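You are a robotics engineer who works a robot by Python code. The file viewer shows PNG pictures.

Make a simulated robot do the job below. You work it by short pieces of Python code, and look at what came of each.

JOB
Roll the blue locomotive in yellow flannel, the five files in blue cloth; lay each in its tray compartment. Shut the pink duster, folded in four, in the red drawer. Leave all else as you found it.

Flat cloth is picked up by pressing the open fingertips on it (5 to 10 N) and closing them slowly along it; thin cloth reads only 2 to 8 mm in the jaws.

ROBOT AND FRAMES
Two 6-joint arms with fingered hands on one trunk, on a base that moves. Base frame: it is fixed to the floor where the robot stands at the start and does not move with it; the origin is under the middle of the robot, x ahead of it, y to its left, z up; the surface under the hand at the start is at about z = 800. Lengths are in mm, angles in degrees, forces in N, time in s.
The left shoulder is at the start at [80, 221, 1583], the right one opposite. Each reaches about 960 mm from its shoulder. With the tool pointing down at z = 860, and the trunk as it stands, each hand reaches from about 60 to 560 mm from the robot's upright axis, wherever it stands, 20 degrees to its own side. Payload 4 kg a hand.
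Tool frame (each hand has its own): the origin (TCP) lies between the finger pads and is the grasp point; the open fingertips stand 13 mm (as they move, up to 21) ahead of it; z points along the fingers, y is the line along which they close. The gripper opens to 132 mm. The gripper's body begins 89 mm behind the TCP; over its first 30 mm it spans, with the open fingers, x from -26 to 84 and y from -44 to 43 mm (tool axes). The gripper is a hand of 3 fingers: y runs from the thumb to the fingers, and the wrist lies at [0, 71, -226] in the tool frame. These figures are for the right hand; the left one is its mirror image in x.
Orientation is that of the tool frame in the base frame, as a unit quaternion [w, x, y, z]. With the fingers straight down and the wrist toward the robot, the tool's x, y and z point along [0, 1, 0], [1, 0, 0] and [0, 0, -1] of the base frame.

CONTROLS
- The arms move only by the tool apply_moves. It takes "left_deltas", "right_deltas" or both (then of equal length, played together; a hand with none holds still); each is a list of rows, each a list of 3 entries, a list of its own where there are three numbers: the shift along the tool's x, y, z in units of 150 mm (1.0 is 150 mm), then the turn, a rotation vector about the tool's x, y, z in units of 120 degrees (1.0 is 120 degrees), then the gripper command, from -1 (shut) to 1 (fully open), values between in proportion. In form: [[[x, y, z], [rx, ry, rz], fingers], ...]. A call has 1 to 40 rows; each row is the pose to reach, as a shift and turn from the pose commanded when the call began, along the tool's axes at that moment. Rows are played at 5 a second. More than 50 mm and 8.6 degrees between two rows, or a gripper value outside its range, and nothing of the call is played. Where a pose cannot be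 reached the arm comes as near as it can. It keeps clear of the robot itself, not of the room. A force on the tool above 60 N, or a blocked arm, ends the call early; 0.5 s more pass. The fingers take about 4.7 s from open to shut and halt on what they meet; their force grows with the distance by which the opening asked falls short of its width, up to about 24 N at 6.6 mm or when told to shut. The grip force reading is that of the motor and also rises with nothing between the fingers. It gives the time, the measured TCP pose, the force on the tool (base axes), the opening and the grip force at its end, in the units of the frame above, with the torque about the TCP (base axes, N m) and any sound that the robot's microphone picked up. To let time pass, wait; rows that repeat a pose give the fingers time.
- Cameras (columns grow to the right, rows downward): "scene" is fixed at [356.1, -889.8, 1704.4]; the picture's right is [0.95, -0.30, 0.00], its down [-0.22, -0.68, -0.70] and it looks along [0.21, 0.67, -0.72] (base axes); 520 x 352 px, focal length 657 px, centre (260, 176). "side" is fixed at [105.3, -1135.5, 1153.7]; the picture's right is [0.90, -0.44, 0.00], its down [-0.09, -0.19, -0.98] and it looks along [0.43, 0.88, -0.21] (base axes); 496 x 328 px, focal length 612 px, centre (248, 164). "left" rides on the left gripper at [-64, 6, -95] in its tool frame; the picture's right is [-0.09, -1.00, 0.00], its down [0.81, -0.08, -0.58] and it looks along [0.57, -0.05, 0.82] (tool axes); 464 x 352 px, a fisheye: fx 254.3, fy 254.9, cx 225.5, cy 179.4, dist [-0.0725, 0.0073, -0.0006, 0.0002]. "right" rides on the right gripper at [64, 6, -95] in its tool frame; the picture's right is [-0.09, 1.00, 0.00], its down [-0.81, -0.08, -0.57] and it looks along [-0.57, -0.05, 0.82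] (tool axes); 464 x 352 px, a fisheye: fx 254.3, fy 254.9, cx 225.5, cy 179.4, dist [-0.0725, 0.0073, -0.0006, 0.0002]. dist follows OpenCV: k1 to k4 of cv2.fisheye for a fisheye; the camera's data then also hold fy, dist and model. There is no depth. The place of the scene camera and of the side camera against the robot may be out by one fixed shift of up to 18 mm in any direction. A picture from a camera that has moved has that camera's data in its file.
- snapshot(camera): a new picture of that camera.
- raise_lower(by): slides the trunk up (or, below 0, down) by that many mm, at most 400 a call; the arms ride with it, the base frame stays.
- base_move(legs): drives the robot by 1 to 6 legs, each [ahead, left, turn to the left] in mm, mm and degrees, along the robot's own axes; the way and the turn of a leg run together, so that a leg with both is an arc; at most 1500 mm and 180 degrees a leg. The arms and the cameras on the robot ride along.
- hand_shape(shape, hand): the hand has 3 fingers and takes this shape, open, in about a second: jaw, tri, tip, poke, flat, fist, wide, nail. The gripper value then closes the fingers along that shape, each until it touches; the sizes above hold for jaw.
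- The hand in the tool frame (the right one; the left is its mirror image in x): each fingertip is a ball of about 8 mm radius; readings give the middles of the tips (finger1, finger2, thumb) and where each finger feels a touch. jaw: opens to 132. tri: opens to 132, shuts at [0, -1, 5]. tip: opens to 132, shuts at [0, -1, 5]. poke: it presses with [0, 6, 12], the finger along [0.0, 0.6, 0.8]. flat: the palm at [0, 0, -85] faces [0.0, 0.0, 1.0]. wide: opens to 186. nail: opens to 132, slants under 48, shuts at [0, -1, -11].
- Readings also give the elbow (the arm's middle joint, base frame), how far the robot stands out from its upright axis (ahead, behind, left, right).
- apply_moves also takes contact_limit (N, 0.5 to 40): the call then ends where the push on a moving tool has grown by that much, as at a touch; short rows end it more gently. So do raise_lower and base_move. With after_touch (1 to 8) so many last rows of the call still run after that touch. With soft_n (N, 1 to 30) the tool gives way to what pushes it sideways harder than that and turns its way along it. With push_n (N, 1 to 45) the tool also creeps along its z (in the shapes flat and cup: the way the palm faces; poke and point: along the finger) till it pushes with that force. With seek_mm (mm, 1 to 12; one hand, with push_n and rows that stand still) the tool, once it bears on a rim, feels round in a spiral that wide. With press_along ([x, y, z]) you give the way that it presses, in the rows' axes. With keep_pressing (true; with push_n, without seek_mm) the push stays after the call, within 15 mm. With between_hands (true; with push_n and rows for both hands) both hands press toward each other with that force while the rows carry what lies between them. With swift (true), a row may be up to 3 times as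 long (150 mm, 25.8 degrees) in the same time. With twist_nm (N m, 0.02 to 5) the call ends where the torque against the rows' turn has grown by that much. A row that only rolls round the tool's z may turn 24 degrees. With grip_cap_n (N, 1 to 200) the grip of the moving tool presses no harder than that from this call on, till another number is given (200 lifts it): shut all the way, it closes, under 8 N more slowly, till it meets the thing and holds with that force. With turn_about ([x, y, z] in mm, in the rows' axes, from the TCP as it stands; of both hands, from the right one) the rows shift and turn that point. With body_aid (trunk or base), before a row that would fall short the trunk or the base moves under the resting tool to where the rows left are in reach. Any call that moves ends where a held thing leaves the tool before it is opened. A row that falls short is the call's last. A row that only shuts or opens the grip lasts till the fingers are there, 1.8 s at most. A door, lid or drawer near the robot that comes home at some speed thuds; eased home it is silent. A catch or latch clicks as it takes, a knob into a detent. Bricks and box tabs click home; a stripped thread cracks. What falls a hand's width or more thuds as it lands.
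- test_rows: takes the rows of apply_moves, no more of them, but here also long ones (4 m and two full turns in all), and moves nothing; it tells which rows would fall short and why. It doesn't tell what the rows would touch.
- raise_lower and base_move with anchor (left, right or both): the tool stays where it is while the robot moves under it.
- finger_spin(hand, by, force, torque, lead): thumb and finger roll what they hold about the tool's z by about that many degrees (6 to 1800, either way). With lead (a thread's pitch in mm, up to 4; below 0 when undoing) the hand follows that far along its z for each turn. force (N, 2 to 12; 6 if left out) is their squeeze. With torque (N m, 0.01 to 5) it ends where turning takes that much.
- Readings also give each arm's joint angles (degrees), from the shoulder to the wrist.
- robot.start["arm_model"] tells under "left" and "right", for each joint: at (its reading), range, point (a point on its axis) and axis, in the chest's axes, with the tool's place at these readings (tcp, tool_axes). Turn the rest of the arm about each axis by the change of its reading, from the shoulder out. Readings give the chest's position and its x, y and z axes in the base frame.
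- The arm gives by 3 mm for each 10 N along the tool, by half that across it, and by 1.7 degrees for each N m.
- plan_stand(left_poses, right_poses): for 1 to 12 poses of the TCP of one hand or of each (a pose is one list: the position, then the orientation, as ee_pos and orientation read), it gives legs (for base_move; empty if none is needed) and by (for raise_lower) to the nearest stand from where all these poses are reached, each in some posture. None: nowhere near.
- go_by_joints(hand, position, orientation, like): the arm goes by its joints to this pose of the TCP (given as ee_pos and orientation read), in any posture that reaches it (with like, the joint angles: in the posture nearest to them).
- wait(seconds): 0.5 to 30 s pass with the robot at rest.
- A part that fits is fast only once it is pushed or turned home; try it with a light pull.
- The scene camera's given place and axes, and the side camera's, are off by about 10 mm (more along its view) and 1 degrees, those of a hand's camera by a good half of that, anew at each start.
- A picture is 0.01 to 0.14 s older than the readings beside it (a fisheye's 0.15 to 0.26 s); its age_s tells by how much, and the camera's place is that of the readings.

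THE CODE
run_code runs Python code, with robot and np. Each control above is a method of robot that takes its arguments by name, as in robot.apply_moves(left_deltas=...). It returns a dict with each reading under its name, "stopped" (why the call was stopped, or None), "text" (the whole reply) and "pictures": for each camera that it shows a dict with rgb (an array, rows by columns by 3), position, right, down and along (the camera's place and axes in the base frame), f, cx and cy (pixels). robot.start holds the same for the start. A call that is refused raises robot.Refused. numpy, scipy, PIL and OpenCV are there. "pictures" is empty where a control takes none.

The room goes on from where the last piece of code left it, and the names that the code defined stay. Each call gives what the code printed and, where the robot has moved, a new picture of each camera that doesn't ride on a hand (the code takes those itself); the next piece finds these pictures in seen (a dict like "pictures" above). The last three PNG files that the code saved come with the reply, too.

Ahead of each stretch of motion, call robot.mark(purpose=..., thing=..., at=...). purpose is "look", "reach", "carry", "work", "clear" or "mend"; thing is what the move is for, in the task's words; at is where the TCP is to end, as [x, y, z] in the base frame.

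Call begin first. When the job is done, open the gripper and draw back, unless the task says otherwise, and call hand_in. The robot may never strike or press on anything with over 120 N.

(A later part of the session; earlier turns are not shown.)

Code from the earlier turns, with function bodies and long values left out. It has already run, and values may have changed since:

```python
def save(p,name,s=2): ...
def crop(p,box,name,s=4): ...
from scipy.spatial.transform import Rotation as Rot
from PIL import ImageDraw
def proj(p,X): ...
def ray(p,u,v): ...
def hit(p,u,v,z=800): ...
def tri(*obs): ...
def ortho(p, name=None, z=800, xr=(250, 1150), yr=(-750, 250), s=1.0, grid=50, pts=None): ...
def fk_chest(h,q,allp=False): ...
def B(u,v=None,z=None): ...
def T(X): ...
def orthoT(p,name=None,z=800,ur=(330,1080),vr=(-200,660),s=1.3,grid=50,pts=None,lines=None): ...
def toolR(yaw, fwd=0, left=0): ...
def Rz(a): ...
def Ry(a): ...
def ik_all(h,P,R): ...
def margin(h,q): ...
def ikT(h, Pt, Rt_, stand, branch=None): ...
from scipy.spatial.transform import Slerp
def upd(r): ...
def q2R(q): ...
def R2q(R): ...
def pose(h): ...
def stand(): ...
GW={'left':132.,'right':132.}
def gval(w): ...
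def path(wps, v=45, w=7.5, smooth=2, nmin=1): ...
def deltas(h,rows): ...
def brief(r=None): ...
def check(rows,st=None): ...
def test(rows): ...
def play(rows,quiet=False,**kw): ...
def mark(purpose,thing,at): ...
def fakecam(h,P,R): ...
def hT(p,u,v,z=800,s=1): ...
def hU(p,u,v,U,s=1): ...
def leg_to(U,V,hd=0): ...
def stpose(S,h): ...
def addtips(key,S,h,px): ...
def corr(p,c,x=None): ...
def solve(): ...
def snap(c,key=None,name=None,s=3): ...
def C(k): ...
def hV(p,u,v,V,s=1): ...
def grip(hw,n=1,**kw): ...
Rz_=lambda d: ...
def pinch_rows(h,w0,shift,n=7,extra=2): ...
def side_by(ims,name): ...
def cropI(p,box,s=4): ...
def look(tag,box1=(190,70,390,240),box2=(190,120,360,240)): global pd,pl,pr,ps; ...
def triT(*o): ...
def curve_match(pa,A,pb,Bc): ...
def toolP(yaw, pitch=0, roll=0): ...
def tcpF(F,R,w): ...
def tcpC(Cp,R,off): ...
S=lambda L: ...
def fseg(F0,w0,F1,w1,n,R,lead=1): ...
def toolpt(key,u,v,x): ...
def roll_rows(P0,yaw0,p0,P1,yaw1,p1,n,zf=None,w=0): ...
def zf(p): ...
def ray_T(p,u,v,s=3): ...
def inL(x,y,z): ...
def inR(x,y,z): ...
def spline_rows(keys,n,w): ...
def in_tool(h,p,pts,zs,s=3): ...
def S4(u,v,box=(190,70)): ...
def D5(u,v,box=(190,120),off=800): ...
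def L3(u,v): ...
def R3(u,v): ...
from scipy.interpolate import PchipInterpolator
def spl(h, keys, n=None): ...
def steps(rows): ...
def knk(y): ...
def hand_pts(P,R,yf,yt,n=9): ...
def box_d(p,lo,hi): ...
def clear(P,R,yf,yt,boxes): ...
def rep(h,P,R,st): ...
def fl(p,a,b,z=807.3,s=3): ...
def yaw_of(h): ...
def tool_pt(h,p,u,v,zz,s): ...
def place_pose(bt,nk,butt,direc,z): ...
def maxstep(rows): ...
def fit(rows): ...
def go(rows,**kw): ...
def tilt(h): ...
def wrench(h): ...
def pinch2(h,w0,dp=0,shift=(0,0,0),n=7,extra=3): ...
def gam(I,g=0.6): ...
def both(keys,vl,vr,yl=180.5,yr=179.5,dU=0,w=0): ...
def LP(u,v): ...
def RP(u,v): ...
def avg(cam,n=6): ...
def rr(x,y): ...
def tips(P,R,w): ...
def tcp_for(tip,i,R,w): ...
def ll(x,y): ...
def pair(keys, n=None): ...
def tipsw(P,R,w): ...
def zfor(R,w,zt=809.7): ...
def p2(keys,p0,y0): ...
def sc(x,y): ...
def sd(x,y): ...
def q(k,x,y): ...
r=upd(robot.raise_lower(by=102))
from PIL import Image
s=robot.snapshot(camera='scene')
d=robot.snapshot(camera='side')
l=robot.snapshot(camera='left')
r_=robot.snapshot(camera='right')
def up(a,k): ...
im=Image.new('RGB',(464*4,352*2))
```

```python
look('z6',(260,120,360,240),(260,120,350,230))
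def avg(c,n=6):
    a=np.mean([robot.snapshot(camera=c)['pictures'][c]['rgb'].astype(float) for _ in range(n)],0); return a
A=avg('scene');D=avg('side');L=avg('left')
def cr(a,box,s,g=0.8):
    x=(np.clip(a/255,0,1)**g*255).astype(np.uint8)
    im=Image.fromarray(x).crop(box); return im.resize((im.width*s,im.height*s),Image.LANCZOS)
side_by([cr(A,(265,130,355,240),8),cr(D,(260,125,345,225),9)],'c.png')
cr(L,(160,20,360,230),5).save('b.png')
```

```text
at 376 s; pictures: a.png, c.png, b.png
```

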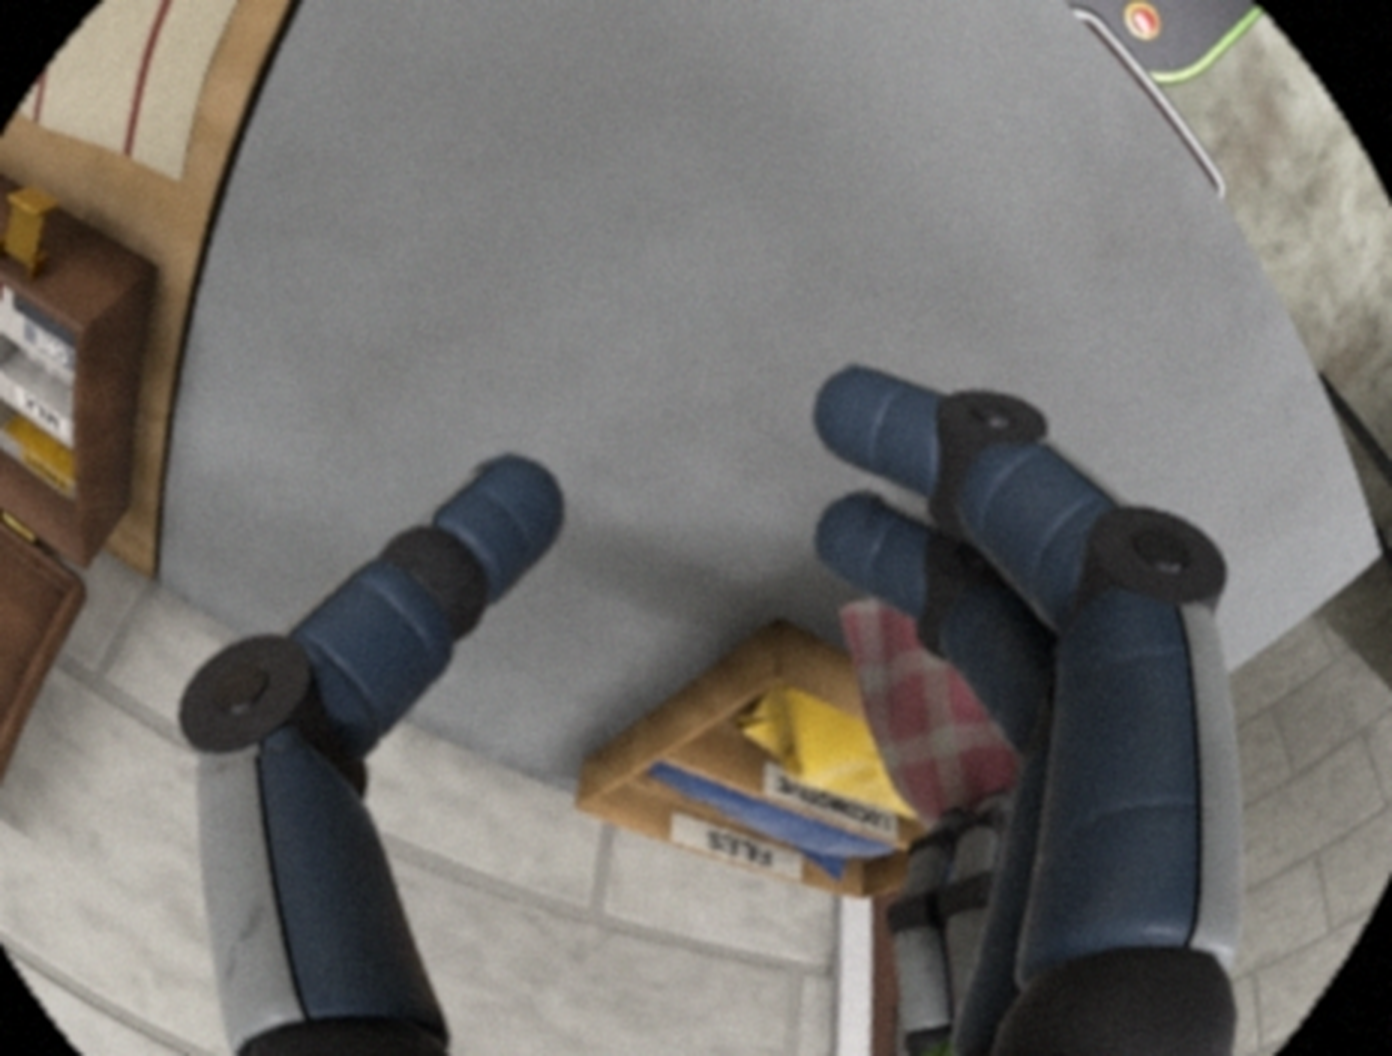

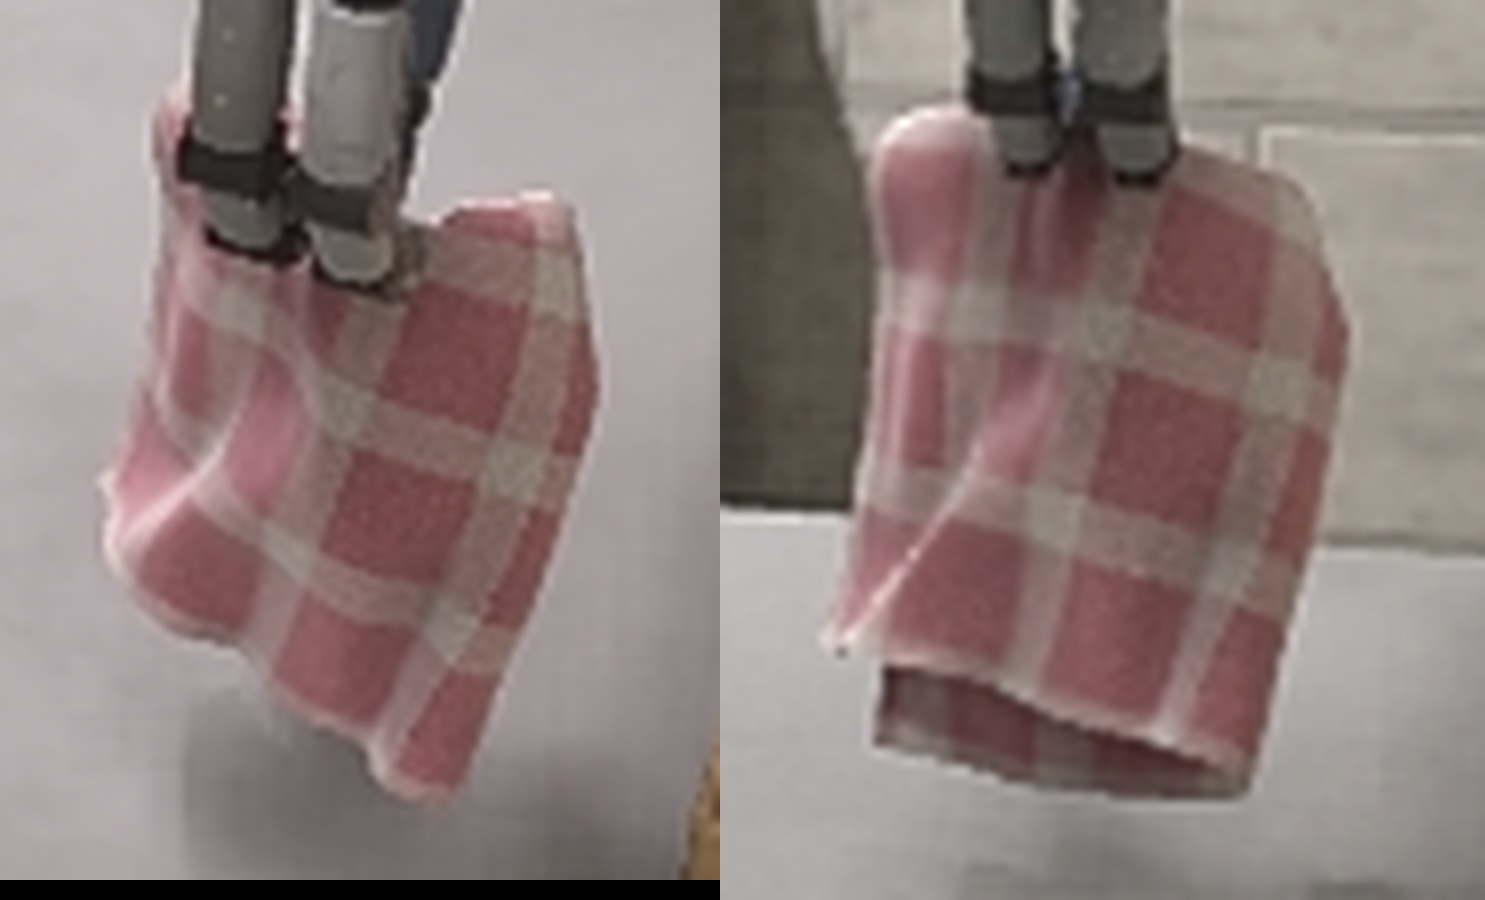

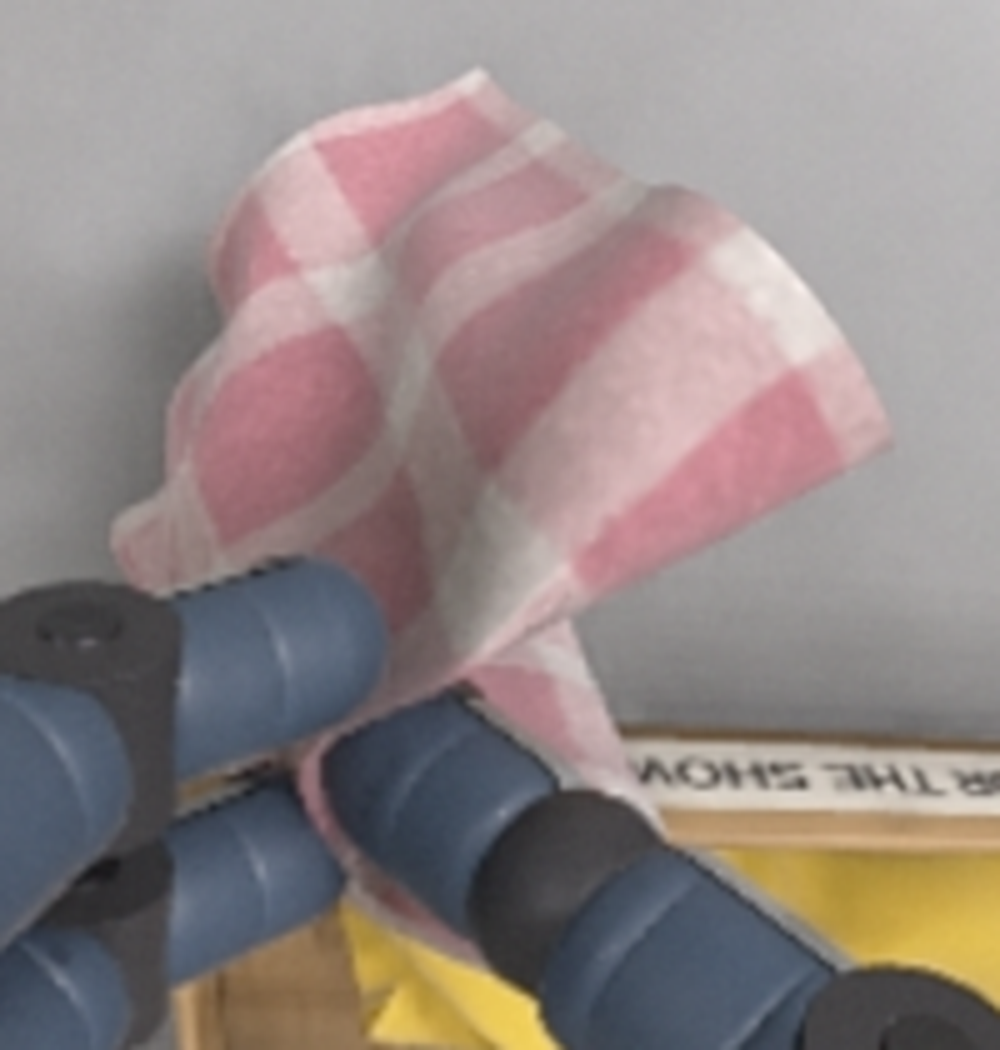

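```python
print(robot.start['arm_model']['right'])
brief()
```

```text
{'at': [13.91, 37.01, 0.0, 40.09, -9.85, -115.78, -15.08], 'range': [[-107.0, 107.0], [-66.0, 124.0], [0.0, 0.0], [2.0, 147.0], [-164.0, 164.0], [-115.0, 115.0], [-172.0, 172.0]], 'point': [[74.3, -219.7, 104.1], [74.7, -219.8, 0.5], [140.7, -236.1, -89.1], [324.2, -281.5, -275.2], [419.7, -305.2, -336.3], [639.9, -359.7, -387.4], [595.2, -359.8, -441.3]], 'axis': [[0.0033, -0.0007, -1.0], [-0.2404, -0.9707, -0.0002], [0.0, 0.0, 0.0], [-0.2404, -0.9707, -0.0002], [0.9469, -0.2345, -0.2198], [-0.2004, -0.9654, 0.1668], [-0.6382, -0.0005, -0.7699]], 'slides': [False, False, False, False, False, False, False], 'tcp': [570.6, -359.9, -613.4], 'tool_axes': [[0.0001, 1.0, -0.0007], [1.0, -0.0001, 0.006], [0.006, -0.0007, -1.0]]}
t=374.8 stopped=None
 left P[622.2 297.2 960.1] yaw -94 z[-0.01 -0.02 -1.  ] F[-1.1  0.4  0. ] w 0.0 gf 15.8 q[-25, 32, 0, 59, -37, -104, -74]
 right P[529.2  85.5 996.6] yaw 130 z[ 0.18  0.01 -0.98] F[-0.5 -0.4  0.1] w 39.0 gf 0.0 q[-17, -2, 0, 110, -39, -81, -113]
 stand [  19.4  250.5    0.  1519.8]
at 376 s; pictures: none, as the robot has not moved
```

```python
DB={'top':((384,-108,770),(1010,591,800.5)),'front':((390,50,663),(405,435,767)),'bar':((351,173,698),(361,311,708))}
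for st in [(-50,185,0,1519.8),(-50,150,0,1519.8),(-70,170,0,1519.8),(-30,160,0,1519.8),(-50,150,0,1490)]:
    print(st)
    for nm,h,P,o in [('pre','right',(335,215,745),(0,-42)),('hook','right',(366,215,692),(0,-42)),('pull','right',(141,215,692),(0,-42)),
        ('L0','left',(450,350,960),(266,0)),('L0b','left',(320,370,930),(266,0)),('L1','left',(305,370,830),(266,0)),('L2','left',(305,290,790),(266,0)),('L3','left',(305,210,697),(266,0)),('L4','left',(305,210,850),(266,0))]:
        print('  ',nm,rep(h,P,toolP(*o),st))
```

```text
(-50, 185, 0, 1519.8)
   pre ([-50, 0, 0, 64, -2, -62, 50], 53)
   hook ([-46, 12, 0, 36, -2, -47, 47], 34)
   pull ([-86, -6, 0, 59, -2, -53, 87], 21)
   L0 ([-17, 9, 0, 92, -41, -107, -87], 8)
   L0b ([-20, -11, 0, 109, -40, -107, -83], 8)
   L1 ([-21, -12, 0, 93, -38, -94, -71], 21)
   L2 ([-34, -4, 0, 78, -34, -96, -57], 19)
   L3 ([-44, 17, 0, 32, -30, -79, -36], 30)
   L4 ([-44, 1, 0, 83, -32, -110, -54], 5)
(-50, 150, 0, 1519.8)
   pre ([-53, 4, 0, 58, -2, -62, 54], 53)
   hook ([-50, 21, 0, 21, -2, -41, 51], 19)
   pull ([-86, 0, 0, 53, -2, -52, 88], 21)
   L0 ([-12, 8, 0, 94, -41, -104, -91], 11)
   L0b ([-14, -13, 0, 111, -41, -102, -87], 13)
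   L1 ([-15, -13, 0, 94, -39, -90, -76], 25)
   L2 ([-29, -7, 0, 81, -36, -93, -61], 22)
   L3 ([-40, 11, 0, 41, -32, -81, -40], 34)
   L4 ([-40, -2, 0, 87, -33, -108, -58], 7)
(-70, 170, 0, 1519.8)
   pre ([-49, 4, 0, 59, -2, -62, 50], 53)
   hook ([-45, 20, 0, 23, -2, -42, 47], 21)
   pull ([-82, -3, 0, 56, -2, -52, 83], 25)
   L0 ([-14, 11, 0, 89, -41, -105, -89], 10)
   L0b ([-17, -9, 0, 107, -41, -104, -86], 11)
   L1 ([-17, -9, 0, 91, -39, -92, -74], 23)
   L2 ([-30, -3, 0, 77, -35, -94, -60], 21)
   L3 ([-41, 19, 0, 30, -32, -77, -38], 28)
   L4 ([-41, 2, 0, 82, -33, -108, -57], 7)
(-30, 160, 0, 1519.8)
   pre ([-55, 1, 0, 62, -2, -62, 56], 52)
   hook ([-51, 14, 0, 34, -2, -46, 52], 32)
   pull ([-90, -2, 0, 55, -2, -53, 92], 17)
   L0 ([-14, 5, 0, 97, -41, -106, -90], 9)
   L0b ([-17, -15, 0, 113, -40, -104, -85], 11)
   L1 ([-18, -16, 0, 96, -39, -91, -73], 24)
   L2 ([-32, -9, 0, 83, -35, -95, -58], 20)
   L3 ([-44, 9, 0, 44, -30, -83, -39], 32)
   L4 ([-44, -4, 0, 88, -32, -110, -55], 5)
(-50, 150, 0, 1490)
   pre ([-53, 1, 0, 68, -2, -68, 54], 47)
   hook ([-50, 12, 0, 44, -2, -54, 51], 42)
   pull ([-86, -4, 0, 64, -2, -59, 88], 21)
   L0 ([-12, 8, 0, 98, -42, -108, -94], 7)
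   L0b ([-14, -12, 0, 115, -41, -106, -91], 9)
   L1 ([-15, -14, 0, 100, -39, -94, -79], 21)
   L2 ([-29, -8, 0, 88, -36, -97, -64], 18)
   L3 ([-40, 6, 0, 54, -31, -88, -45], 27)
   L4 ([-40, -3, 0, 93, -34, -112, -61], 3)
at 376 s; pictures: none, as the robot has not moved
```

```python
st=(-50,170,0,1519.8)
d0=np.array([st[0]-stand()[0],st[1]-stand()[1],0])
Pr0=pose('right')[0]+d0; Pl0=pose('left')[0]+d0
print(Pr0,Pl0)
def path(P0,R0,keys,R1,n,w,rk=None):
    t=[0]+[k[0] for k in keys]; f=PchipInterpolator(t,np.array([P0]+[k[1] for k in keys],float))
    sl=Slerp([0,1],Rot.from_matrix([R0,R1])); g=PchipInterpolator(*zip(*(rk or [(0,0),(n,1)])))
    return [(f(i),sl(np.clip(g(i),0,1)).as_matrix(),w) for i in range(1,n+1)]
rowsR=path(Pr0,pose('right')[1],[(6,(365,55,935)),(12,(310,150,830)),(19,(322,212,745))],toolP(0,-42),19,34)
for P,R,w in rowsR:
    print(P.round(),rep('right',P,R,st),clear(P,R,25.3,-25.3,DB))
```

```text
[459.86526675   4.99703105 996.6       ] [552.86080038 216.69984333 960.1       ]
[441.  10. 989.] ([-18, -4, 0, 110, -40, -84, -105], 31) {'top': np.float64(171.7), 'front': np.float64(207.1), 'bar': np.float64(307.2)}
[423.  17. 980.] ([-20, -6, 0, 111, -40, -87, -97], 28) {'top': np.float64(163.5), 'front': np.float64(197.6), 'bar': np.float64(293.0)}
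[407.  25. 971.] ([-21, -8, 0, 112, -40, -90, -89], 25) {'top': np.float64(154.3), 'front': np.float64(187.8), 'bar': np.float64(278.3)}
[391.  34. 960.] ([-23, -10, 0, 112, -39, -92, -80], 23) {'top': np.float64(144.4), 'front': np.float64(178.2), 'bar': np.float64(263.2)}
[377.  44. 948.] ([-26, -12, 0, 112, -38, -94, -71], 21) {'top': np.float64(131.9), 'front': np.float64(168.1), 'bar': np.float64(248.0)}
[365.  55. 935.] ([-28, -13, 0, 111, -36, -96, -61], 19) {'top': np.float64(119.1), 'front': np.float64(154.2), 'bar': np.float64(232.6)}
[353.  68. 920.] ([-30, -14, 0, 109, -34, -98, -51], 17) {'top': np.float64(106.3), 'front': np.float64(140.3), 'bar': np.float64(214.9)}
[340.  84. 903.] ([-34, -14, 0, 107, -31, -98, -40], 17) {'top': np.float64(94.0), 'front': np.float64(127.0), 'bar': np.float64(194.5)}
[329. 102. 884.] ([-38, -14, 0, 103, -27, -98, -28], 17) {'top': np.float64(84.6), 'front': np.float64(115.3), 'bar': np.float64(173.6)}
[319. 120. 864.] ([-41, -14, 0, 100, -23, -97, -17], 18) {'top': np.float64(76.7), 'front': np.float64(106.2), 'bar': np.float64(153.9)}
[312. 137. 846.] ([-44, -13, 0, 96, -20, -95, -6], 20) {'top': np.float64(65.9), 'front': np.float64(96.4), 'bar': np.float64(135.4)}
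[310. 150. 830.] ([-46, -11, 0, 92, -16, -93, 3], 22) {'top': np.float64(56.4), 'front': np.float64(84.8), 'bar': np.float64(116.8)}
[310. 161. 816.] ([-47, -10, 0, 88, -13, -89, 11], 26) {'top': np.float64(48.2), 'front': np.float64(74.0), 'bar': np.float64(100.8)}
[310. 172. 802.] ([-49, -8, 0, 84, -11, -86, 19], 29) {'top': np.float64(42.6), 'front': np.float64(64.4), 'bar': np.float64(86.7)}
[311. 182. 789.] ([-50, -7, 0, 80, -8, -82, 27], 33) {'top': np.float64(39.8), 'front': np.float64(56.2), 'bar': np.float64(74.9)}
[312. 191. 777.] ([-51, -5, 0, 76, -6, -77, 34], 38) {'top': np.float64(38.7), 'front': np.float64(49.6), 'bar': np.float64(65.2)}
[314. 199. 765.] ([-52, -4, 0, 72, -4, -72, 41], 43) {'top': np.float64(37.2), 'front': np.float64(44.5), 'bar': np.float64(56.2)}
[318. 206. 755.] ([-52, -2, 0, 68, -3, -67, 47], 48) {'top': np.float64(35.0), 'front': np.float64(41.0), 'bar': np.float64(47.7)}
[322. 212. 745.] ([-53, 0, 0, 64, -2, -62, 54], 53) {'top': np.float64(33.6), 'front': np.float64(37.9), 'bar': np.float64(39.4)}
at 376 s; pictures: none, as the robot has not moved
```

```python
mark('reach','red drawer',(322,212,745))
r=upd(robot.base_move(legs=[leg_to(-50,170,0)])); brief(r)
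look('h0')
rowsR=path(*pose('right'),[(6,(365,55,935)),(12,(310,150,830)),(19,(322,212,745))],toolP(0,-42),19,GW['right'])
rowsR=[(P,R,34) for P,R,w in rowsR]
r=go({'right':rowsR})
look('h1',(60,120,330,340),(100,120,330,300))
```

```text
t=378.0 stopped=None
 left P[552.7 218.3 959.6] yaw -94 z[-0.01 -0.03 -1.  ] F[-1.1  0.7  0. ] w 0.0 gf 16.4 q[-25, 32, 0, 59, -37, -104, -74]
 right P[460.2   6.9 997. ] yaw 130 z[ 0.18  0.01 -0.98] F[-0.1 -0.2  0.5] w 39.0 gf 0.0 q[-17, -2, 0, 110, -39, -82, -113]
 stand [-4.9800e+01  1.7250e+02 -1.0000e-01  1.5197e+03]
right max step 28.6 7.0
right n 19 min margin 16.8 end q [-53, 0, 0, 64, -2, -62, 53]
t=384.7 stopped=None
 left P[551.2 217.7 960.2] yaw -94 z[-0.01 -0.03 -1.  ] F[-1.   0.4 -0.4] w 0.0 gf 16.2 q[-25, 32, 0, 59, -37, -104, -74]
 right P[321.5 212.  745.7] yaw -0 z[ 0.67 -0.   -0.75] F[ 0.3 -0.5  0.6] w 34.9 gf 0.1 q[-53, 0, 0, 65, -2, -63, 54]
 stand [-5.1900e+01  1.7160e+02 -1.0000e-01  1.5197e+03]
 extra {"right joints allow a turn about the tool's z of": [220.0, -320.0]}
at 385 s; pictures: scene, side, b.png, a.png
```

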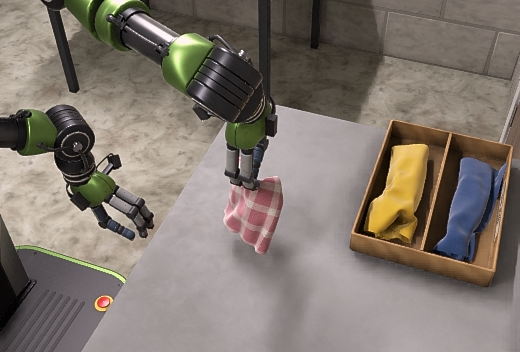

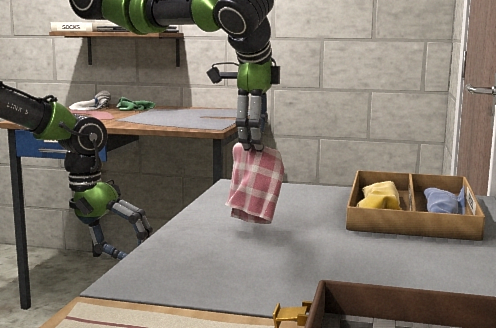

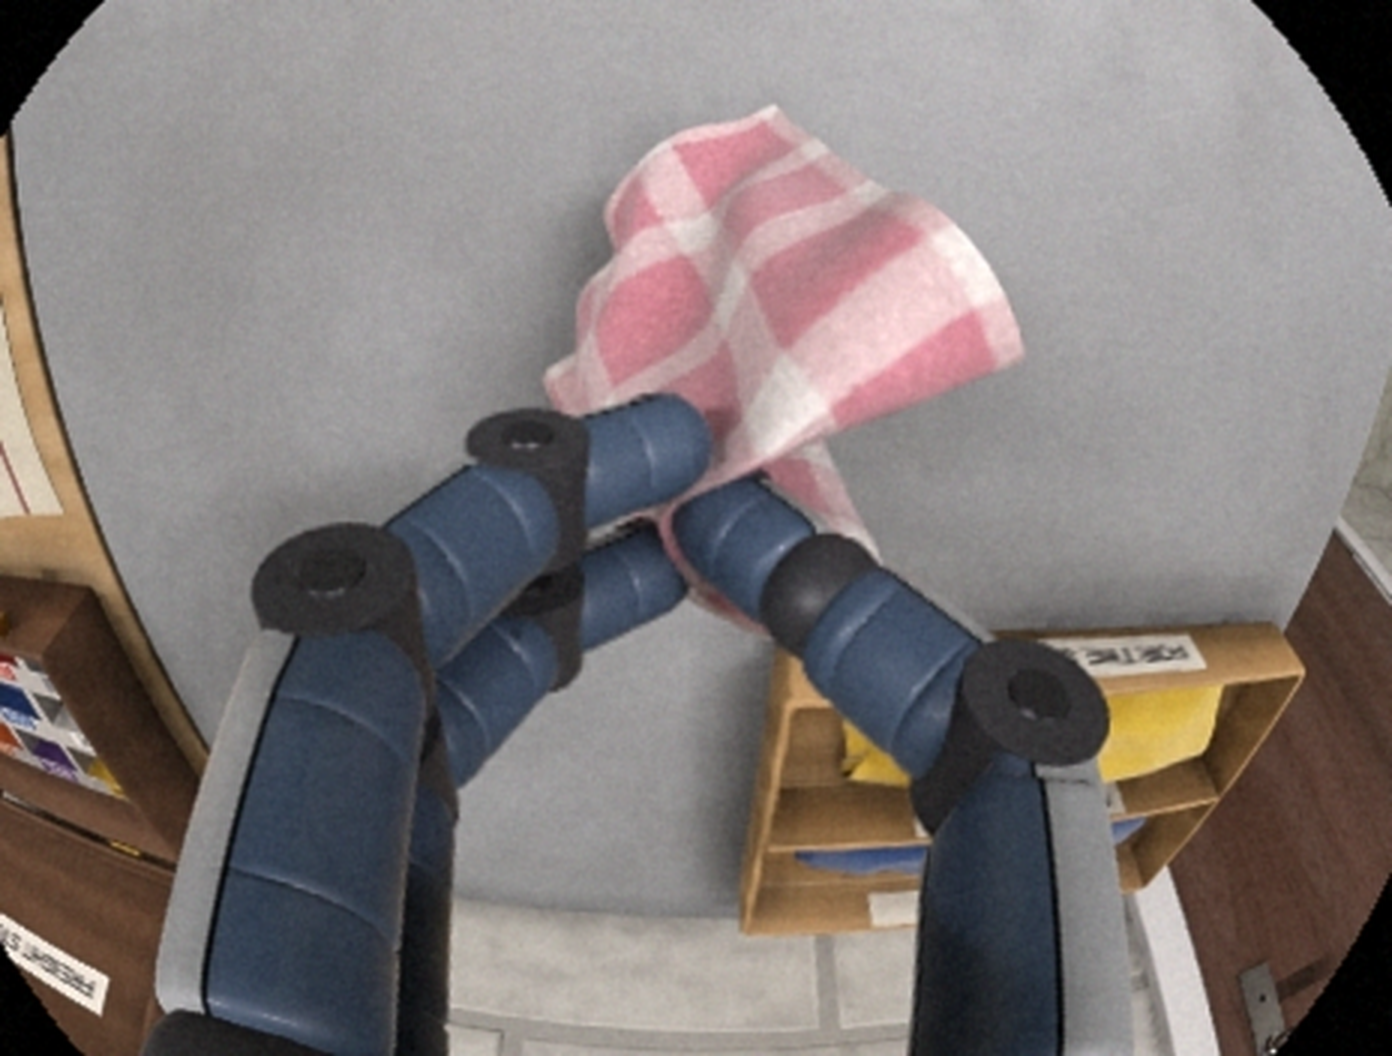

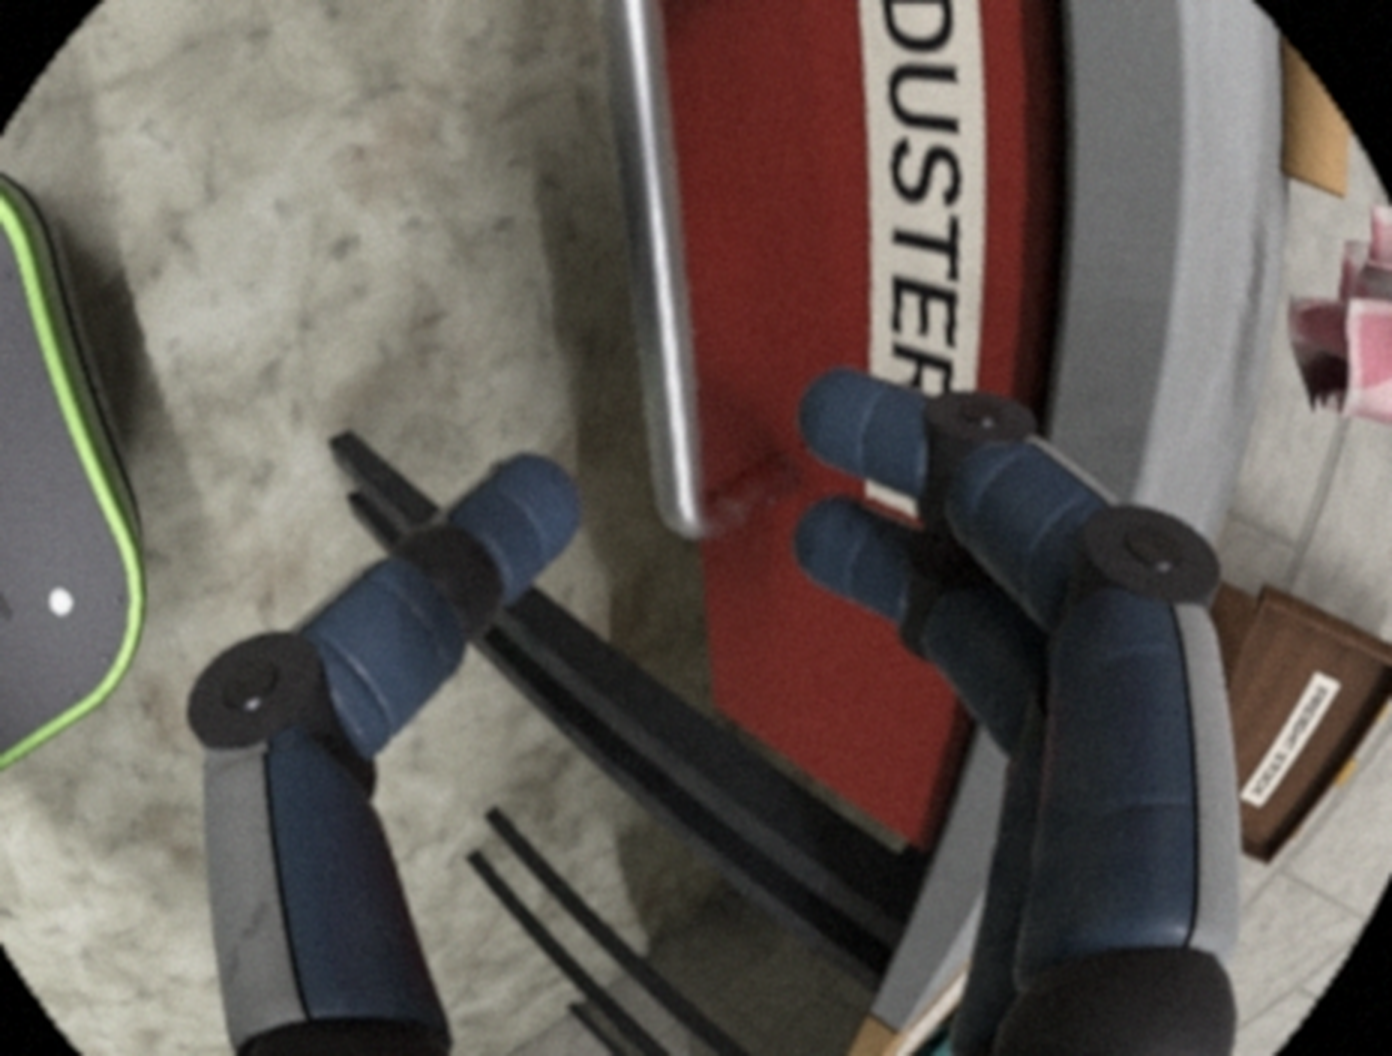

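```python
def ovl(p,segs,name=None,s=3,box=None):
    im=Image.fromarray(np.asarray(p['rgb']).astype(np.uint8)); im=im.resize((im.width*s,im.height*s),Image.BICUBIC); d=ImageDraw.Draw(im)
    for a,b in segs:
        X=np.linspace(a,b,25); uv=proj(p,B(X))*s
        d.line([tuple(x) for x in uv],fill=(0,255,255),width=1)
    if box: im=im.crop([x*s for x in box])
    if name: im.save(name)
    return im
segs=[((356,173,703),(356,311,703)),((356,173,703),(390,173,703)),((356,311,703),(390,311,703)),((390,50,663),(390,435,663)),((390,50,663),(390,50,767)),((390,50,767),(390,435,767)),((384,-108,770),(384,591,770)),((384,-108,800),(384,591,800))]
ovl(C('rh1'),segs,'a.png'); ovl(C('rh0'),segs,'b.png')
R_=avg('right'); cr(R_,(415,55,464,155),10).save('c.png')
```

```text
at 385 s; pictures: a.png, b.png, c.png
```

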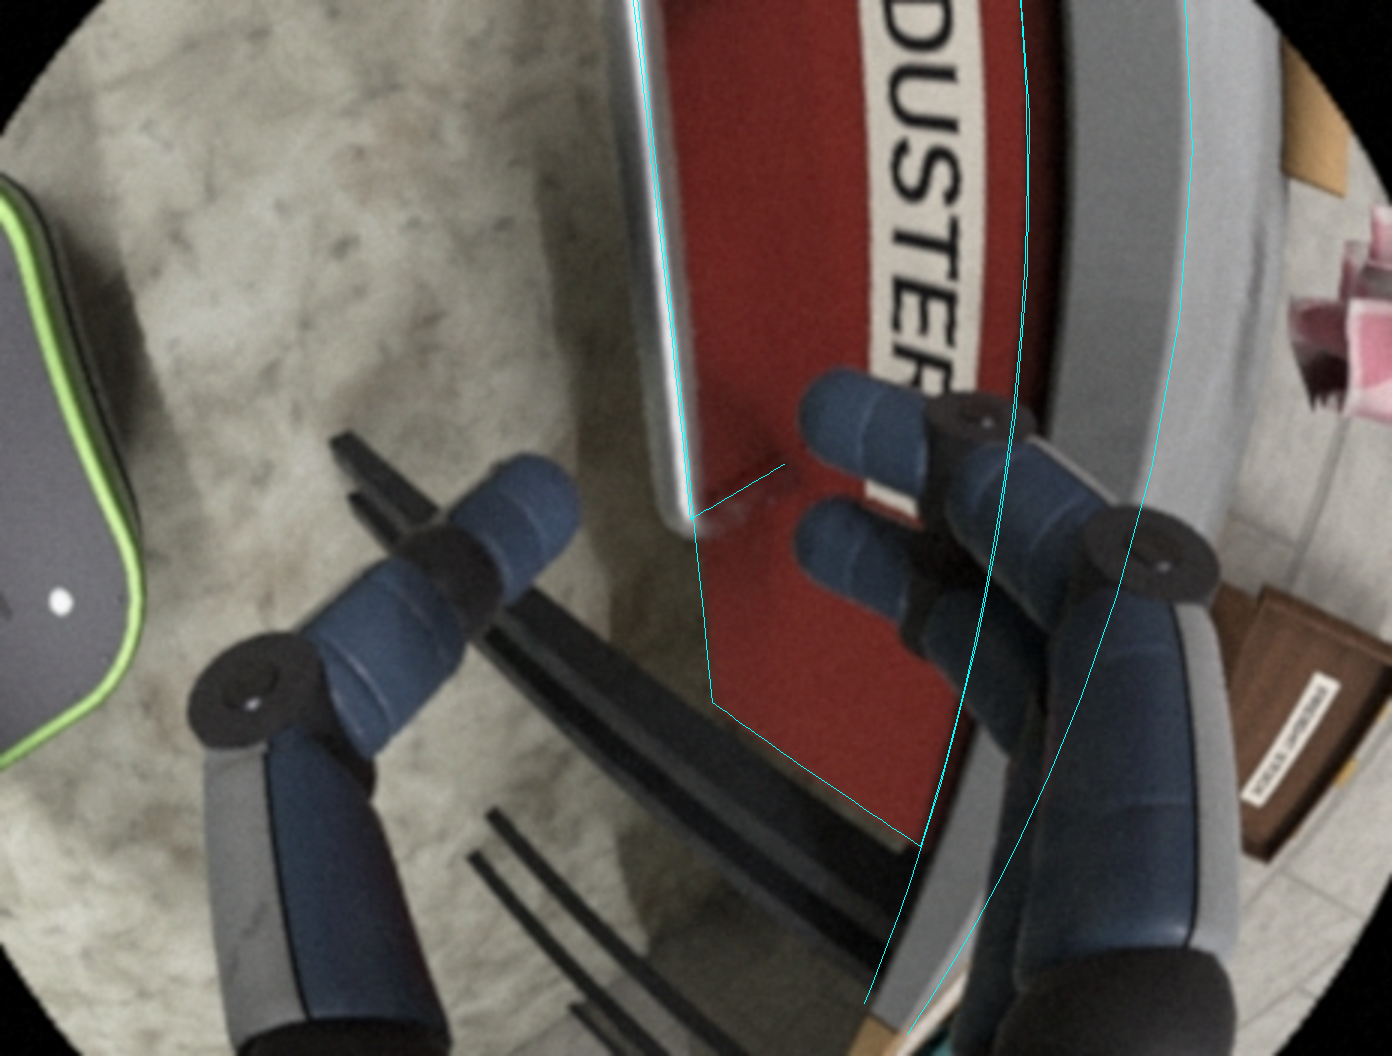

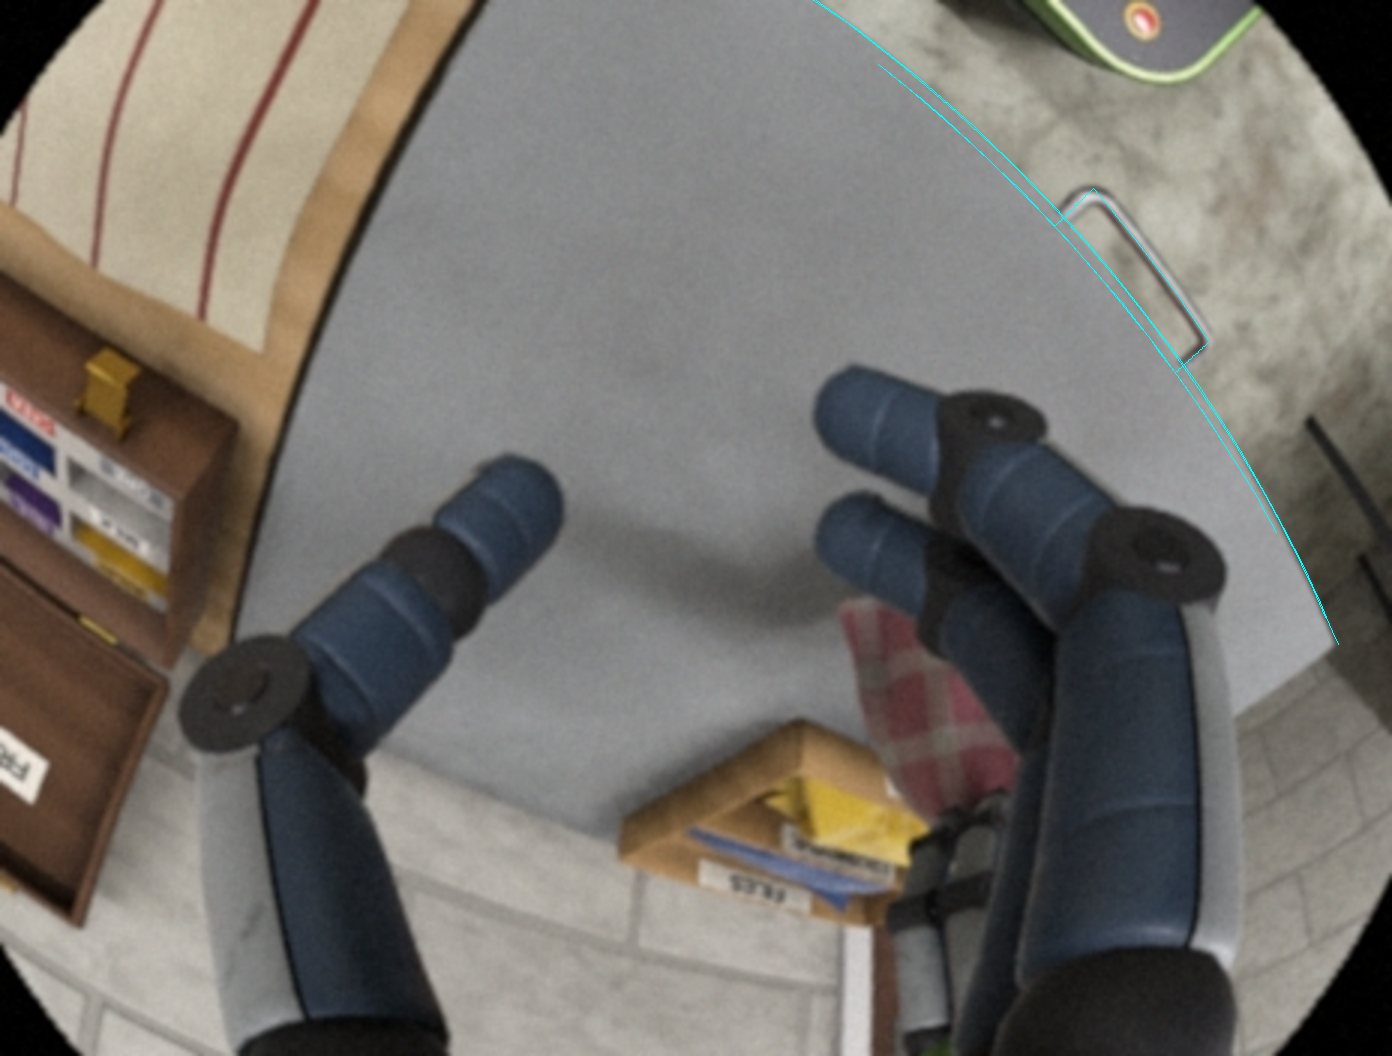

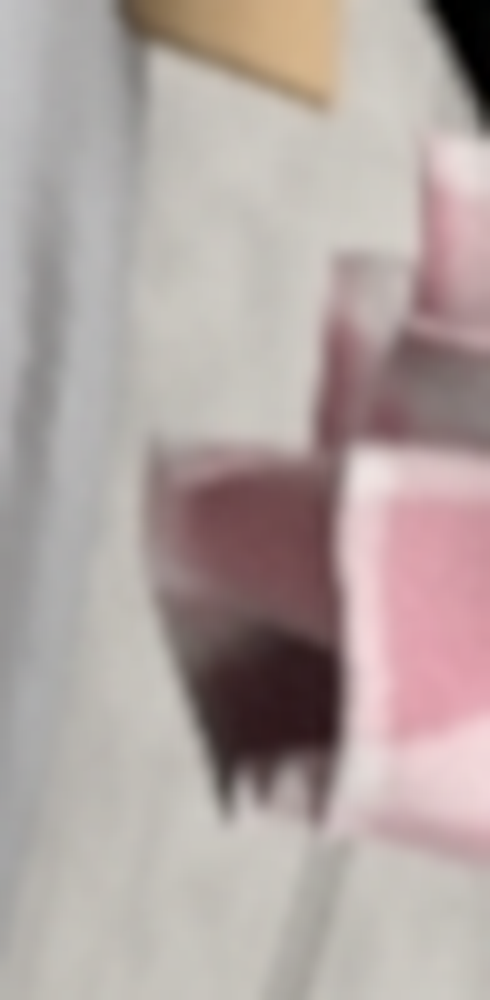

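```python
mark('reach','red drawer handle',(364,215,692))
rows=spl('right',[(0,None,(0,-42),34),(3,(342,214,730),(0,-42),34),(5,(351,215,714),(0,-42),34),(7,(353,215,698),(0,-42),34),(13,(364,215,692),(0,-42),0),(14,(364,215,692),(0,-42),0)])
for P,R,w in rows[:8]: print(P.round(),clear(P,R,25.7,-25.7,DB))
print(clear(rows[-1][0],rows[-1][1],8.3,-8.3,DB))
r=go({'right':rows},contact_limit=10,grip_cap_n=200)
print(r['text'][:1500])
look('h2',(60,120,330,340),(100,120,330,300))
```

```text
[329. 213. 741.] {'top': np.float64(26.8), 'front': np.float64(30.2), 'bar': np.float64(31.5)}
[336. 213. 736.] {'top': np.float64(21.3), 'front': np.float64(23.4), 'bar': np.float64(23.4)}
[342. 214. 730.] {'top': np.float64(17.0), 'front': np.float64(17.6), 'bar': np.float64(16.8)}
[347. 215. 722.] {'top': np.float64(13.5), 'front': np.float64(12.1), 'bar': np.float64(11.3)}
[351. 215. 714.] {'top': np.float64(11.9), 'front': np.float64(8.6), 'bar': np.float64(8.5)}
[352. 215. 705.] {'top': np.float64(12.8), 'front': np.float64(7.5), 'bar': np.float64(8.8)}
[353. 215. 698.] {'top': np.float64(13.4), 'front': np.float64(6.6), 'bar': np.float64(6.9)}
[355. 215. 696.] {'top': np.float64(12.2), 'front': np.float64(4.9), 'bar': np.float64(8.1)}
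{'top': np.float64(15.2), 'front': np.float64(8.5), 'bar': np.float64(2.0)}
right max step 9.6 0.3
right n 14 min margin 29.9 end q [-47, 15, 0, 32, -2, -46, 49]
t=389.2 stopped=None
 left P[551.2 217.8 960.3] yaw -94 z[-0.01 -0.03 -1.  ] F[-0.8  0.3 -0.3] w 0.0 gf 15.9 q[-25, 32, 0, 59, -37, -104, -74]
 right P[364.5 215.1 691.7] yaw 0 z[ 0.67  0.01 -0.74] F[ 0.5 -0.8  0.5] w 0.0 gf 13.4 q[-48, 14, 0, 34, -2, -46, 49]
 stand [-5.1600e+01  1.7170e+02 -1.0000e-01  1.5197e+03]
 extra {"right joints allow a turn about the tool's z of": [60.0, -20.0]}
time: 389.2
left_ee_pos: [565.4, -177.6, 960.3]
left_orientation: [0.011, 0.93, -0.368, -0.007]
left_wrist_force: [-0.4, 0.7, -0.3]
left_torque: [-0.12, -0.03, -0.02]
left_gripper_width: 0.0
left_finger_force: 15.9
left_shape: jaw
left_fingertips: [[-11.1, 3.8, 5.2], [12.6, 4.1, 4.6], [-0.1, -8.1, 4.2]]
left_joint angles: [-24.8, 31.8, 0.0, 59.2, -36.8, -103.5, -74.3]
left_elbow: [368.0, 83.0, 1221.0]
right_ee_pos: [418.6, -62.2, 691.7]
right_orientation: [0.324, 0.841, 0.403, 0.158]
right_wrist_force: [-0.1, -0.9, 0.5]
right_torque: [0.12, 0.04, 0.05]
right_gripper_width: 0.0
right_finger_force: 13.4
right_shape: jaw
right_fingertips: [[11.6, 4.6, 4.9], [-11.6, 5.8, 5.0], [0.3, -3.6, 4.2]]
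right_joint angles: [-47.8, 13.8, 0.0, 34.0, -2.3, -46.1, 49.1]
right_elbow: [114.0, -34.0, 1165.0]
right joints allow a turn about the tool's z of: [60.0, -20.0]
trunk travel left (down, up): [-772.0, 68.0]
robot x, y, heading: [66.1, 166.7, -39.1]
stands out: [660.0, 290.0, 320.0, 320.0]
chest position: [68.0, 165.9, 1519.7]
chest axes: [[0.7775, -0.6289, -0.0024], [0.6289, 0.7775, 0.0], [0.0019, -0.0015, 1.0]]
at 389 s; pictures: scene, side, b.png, a.png
```

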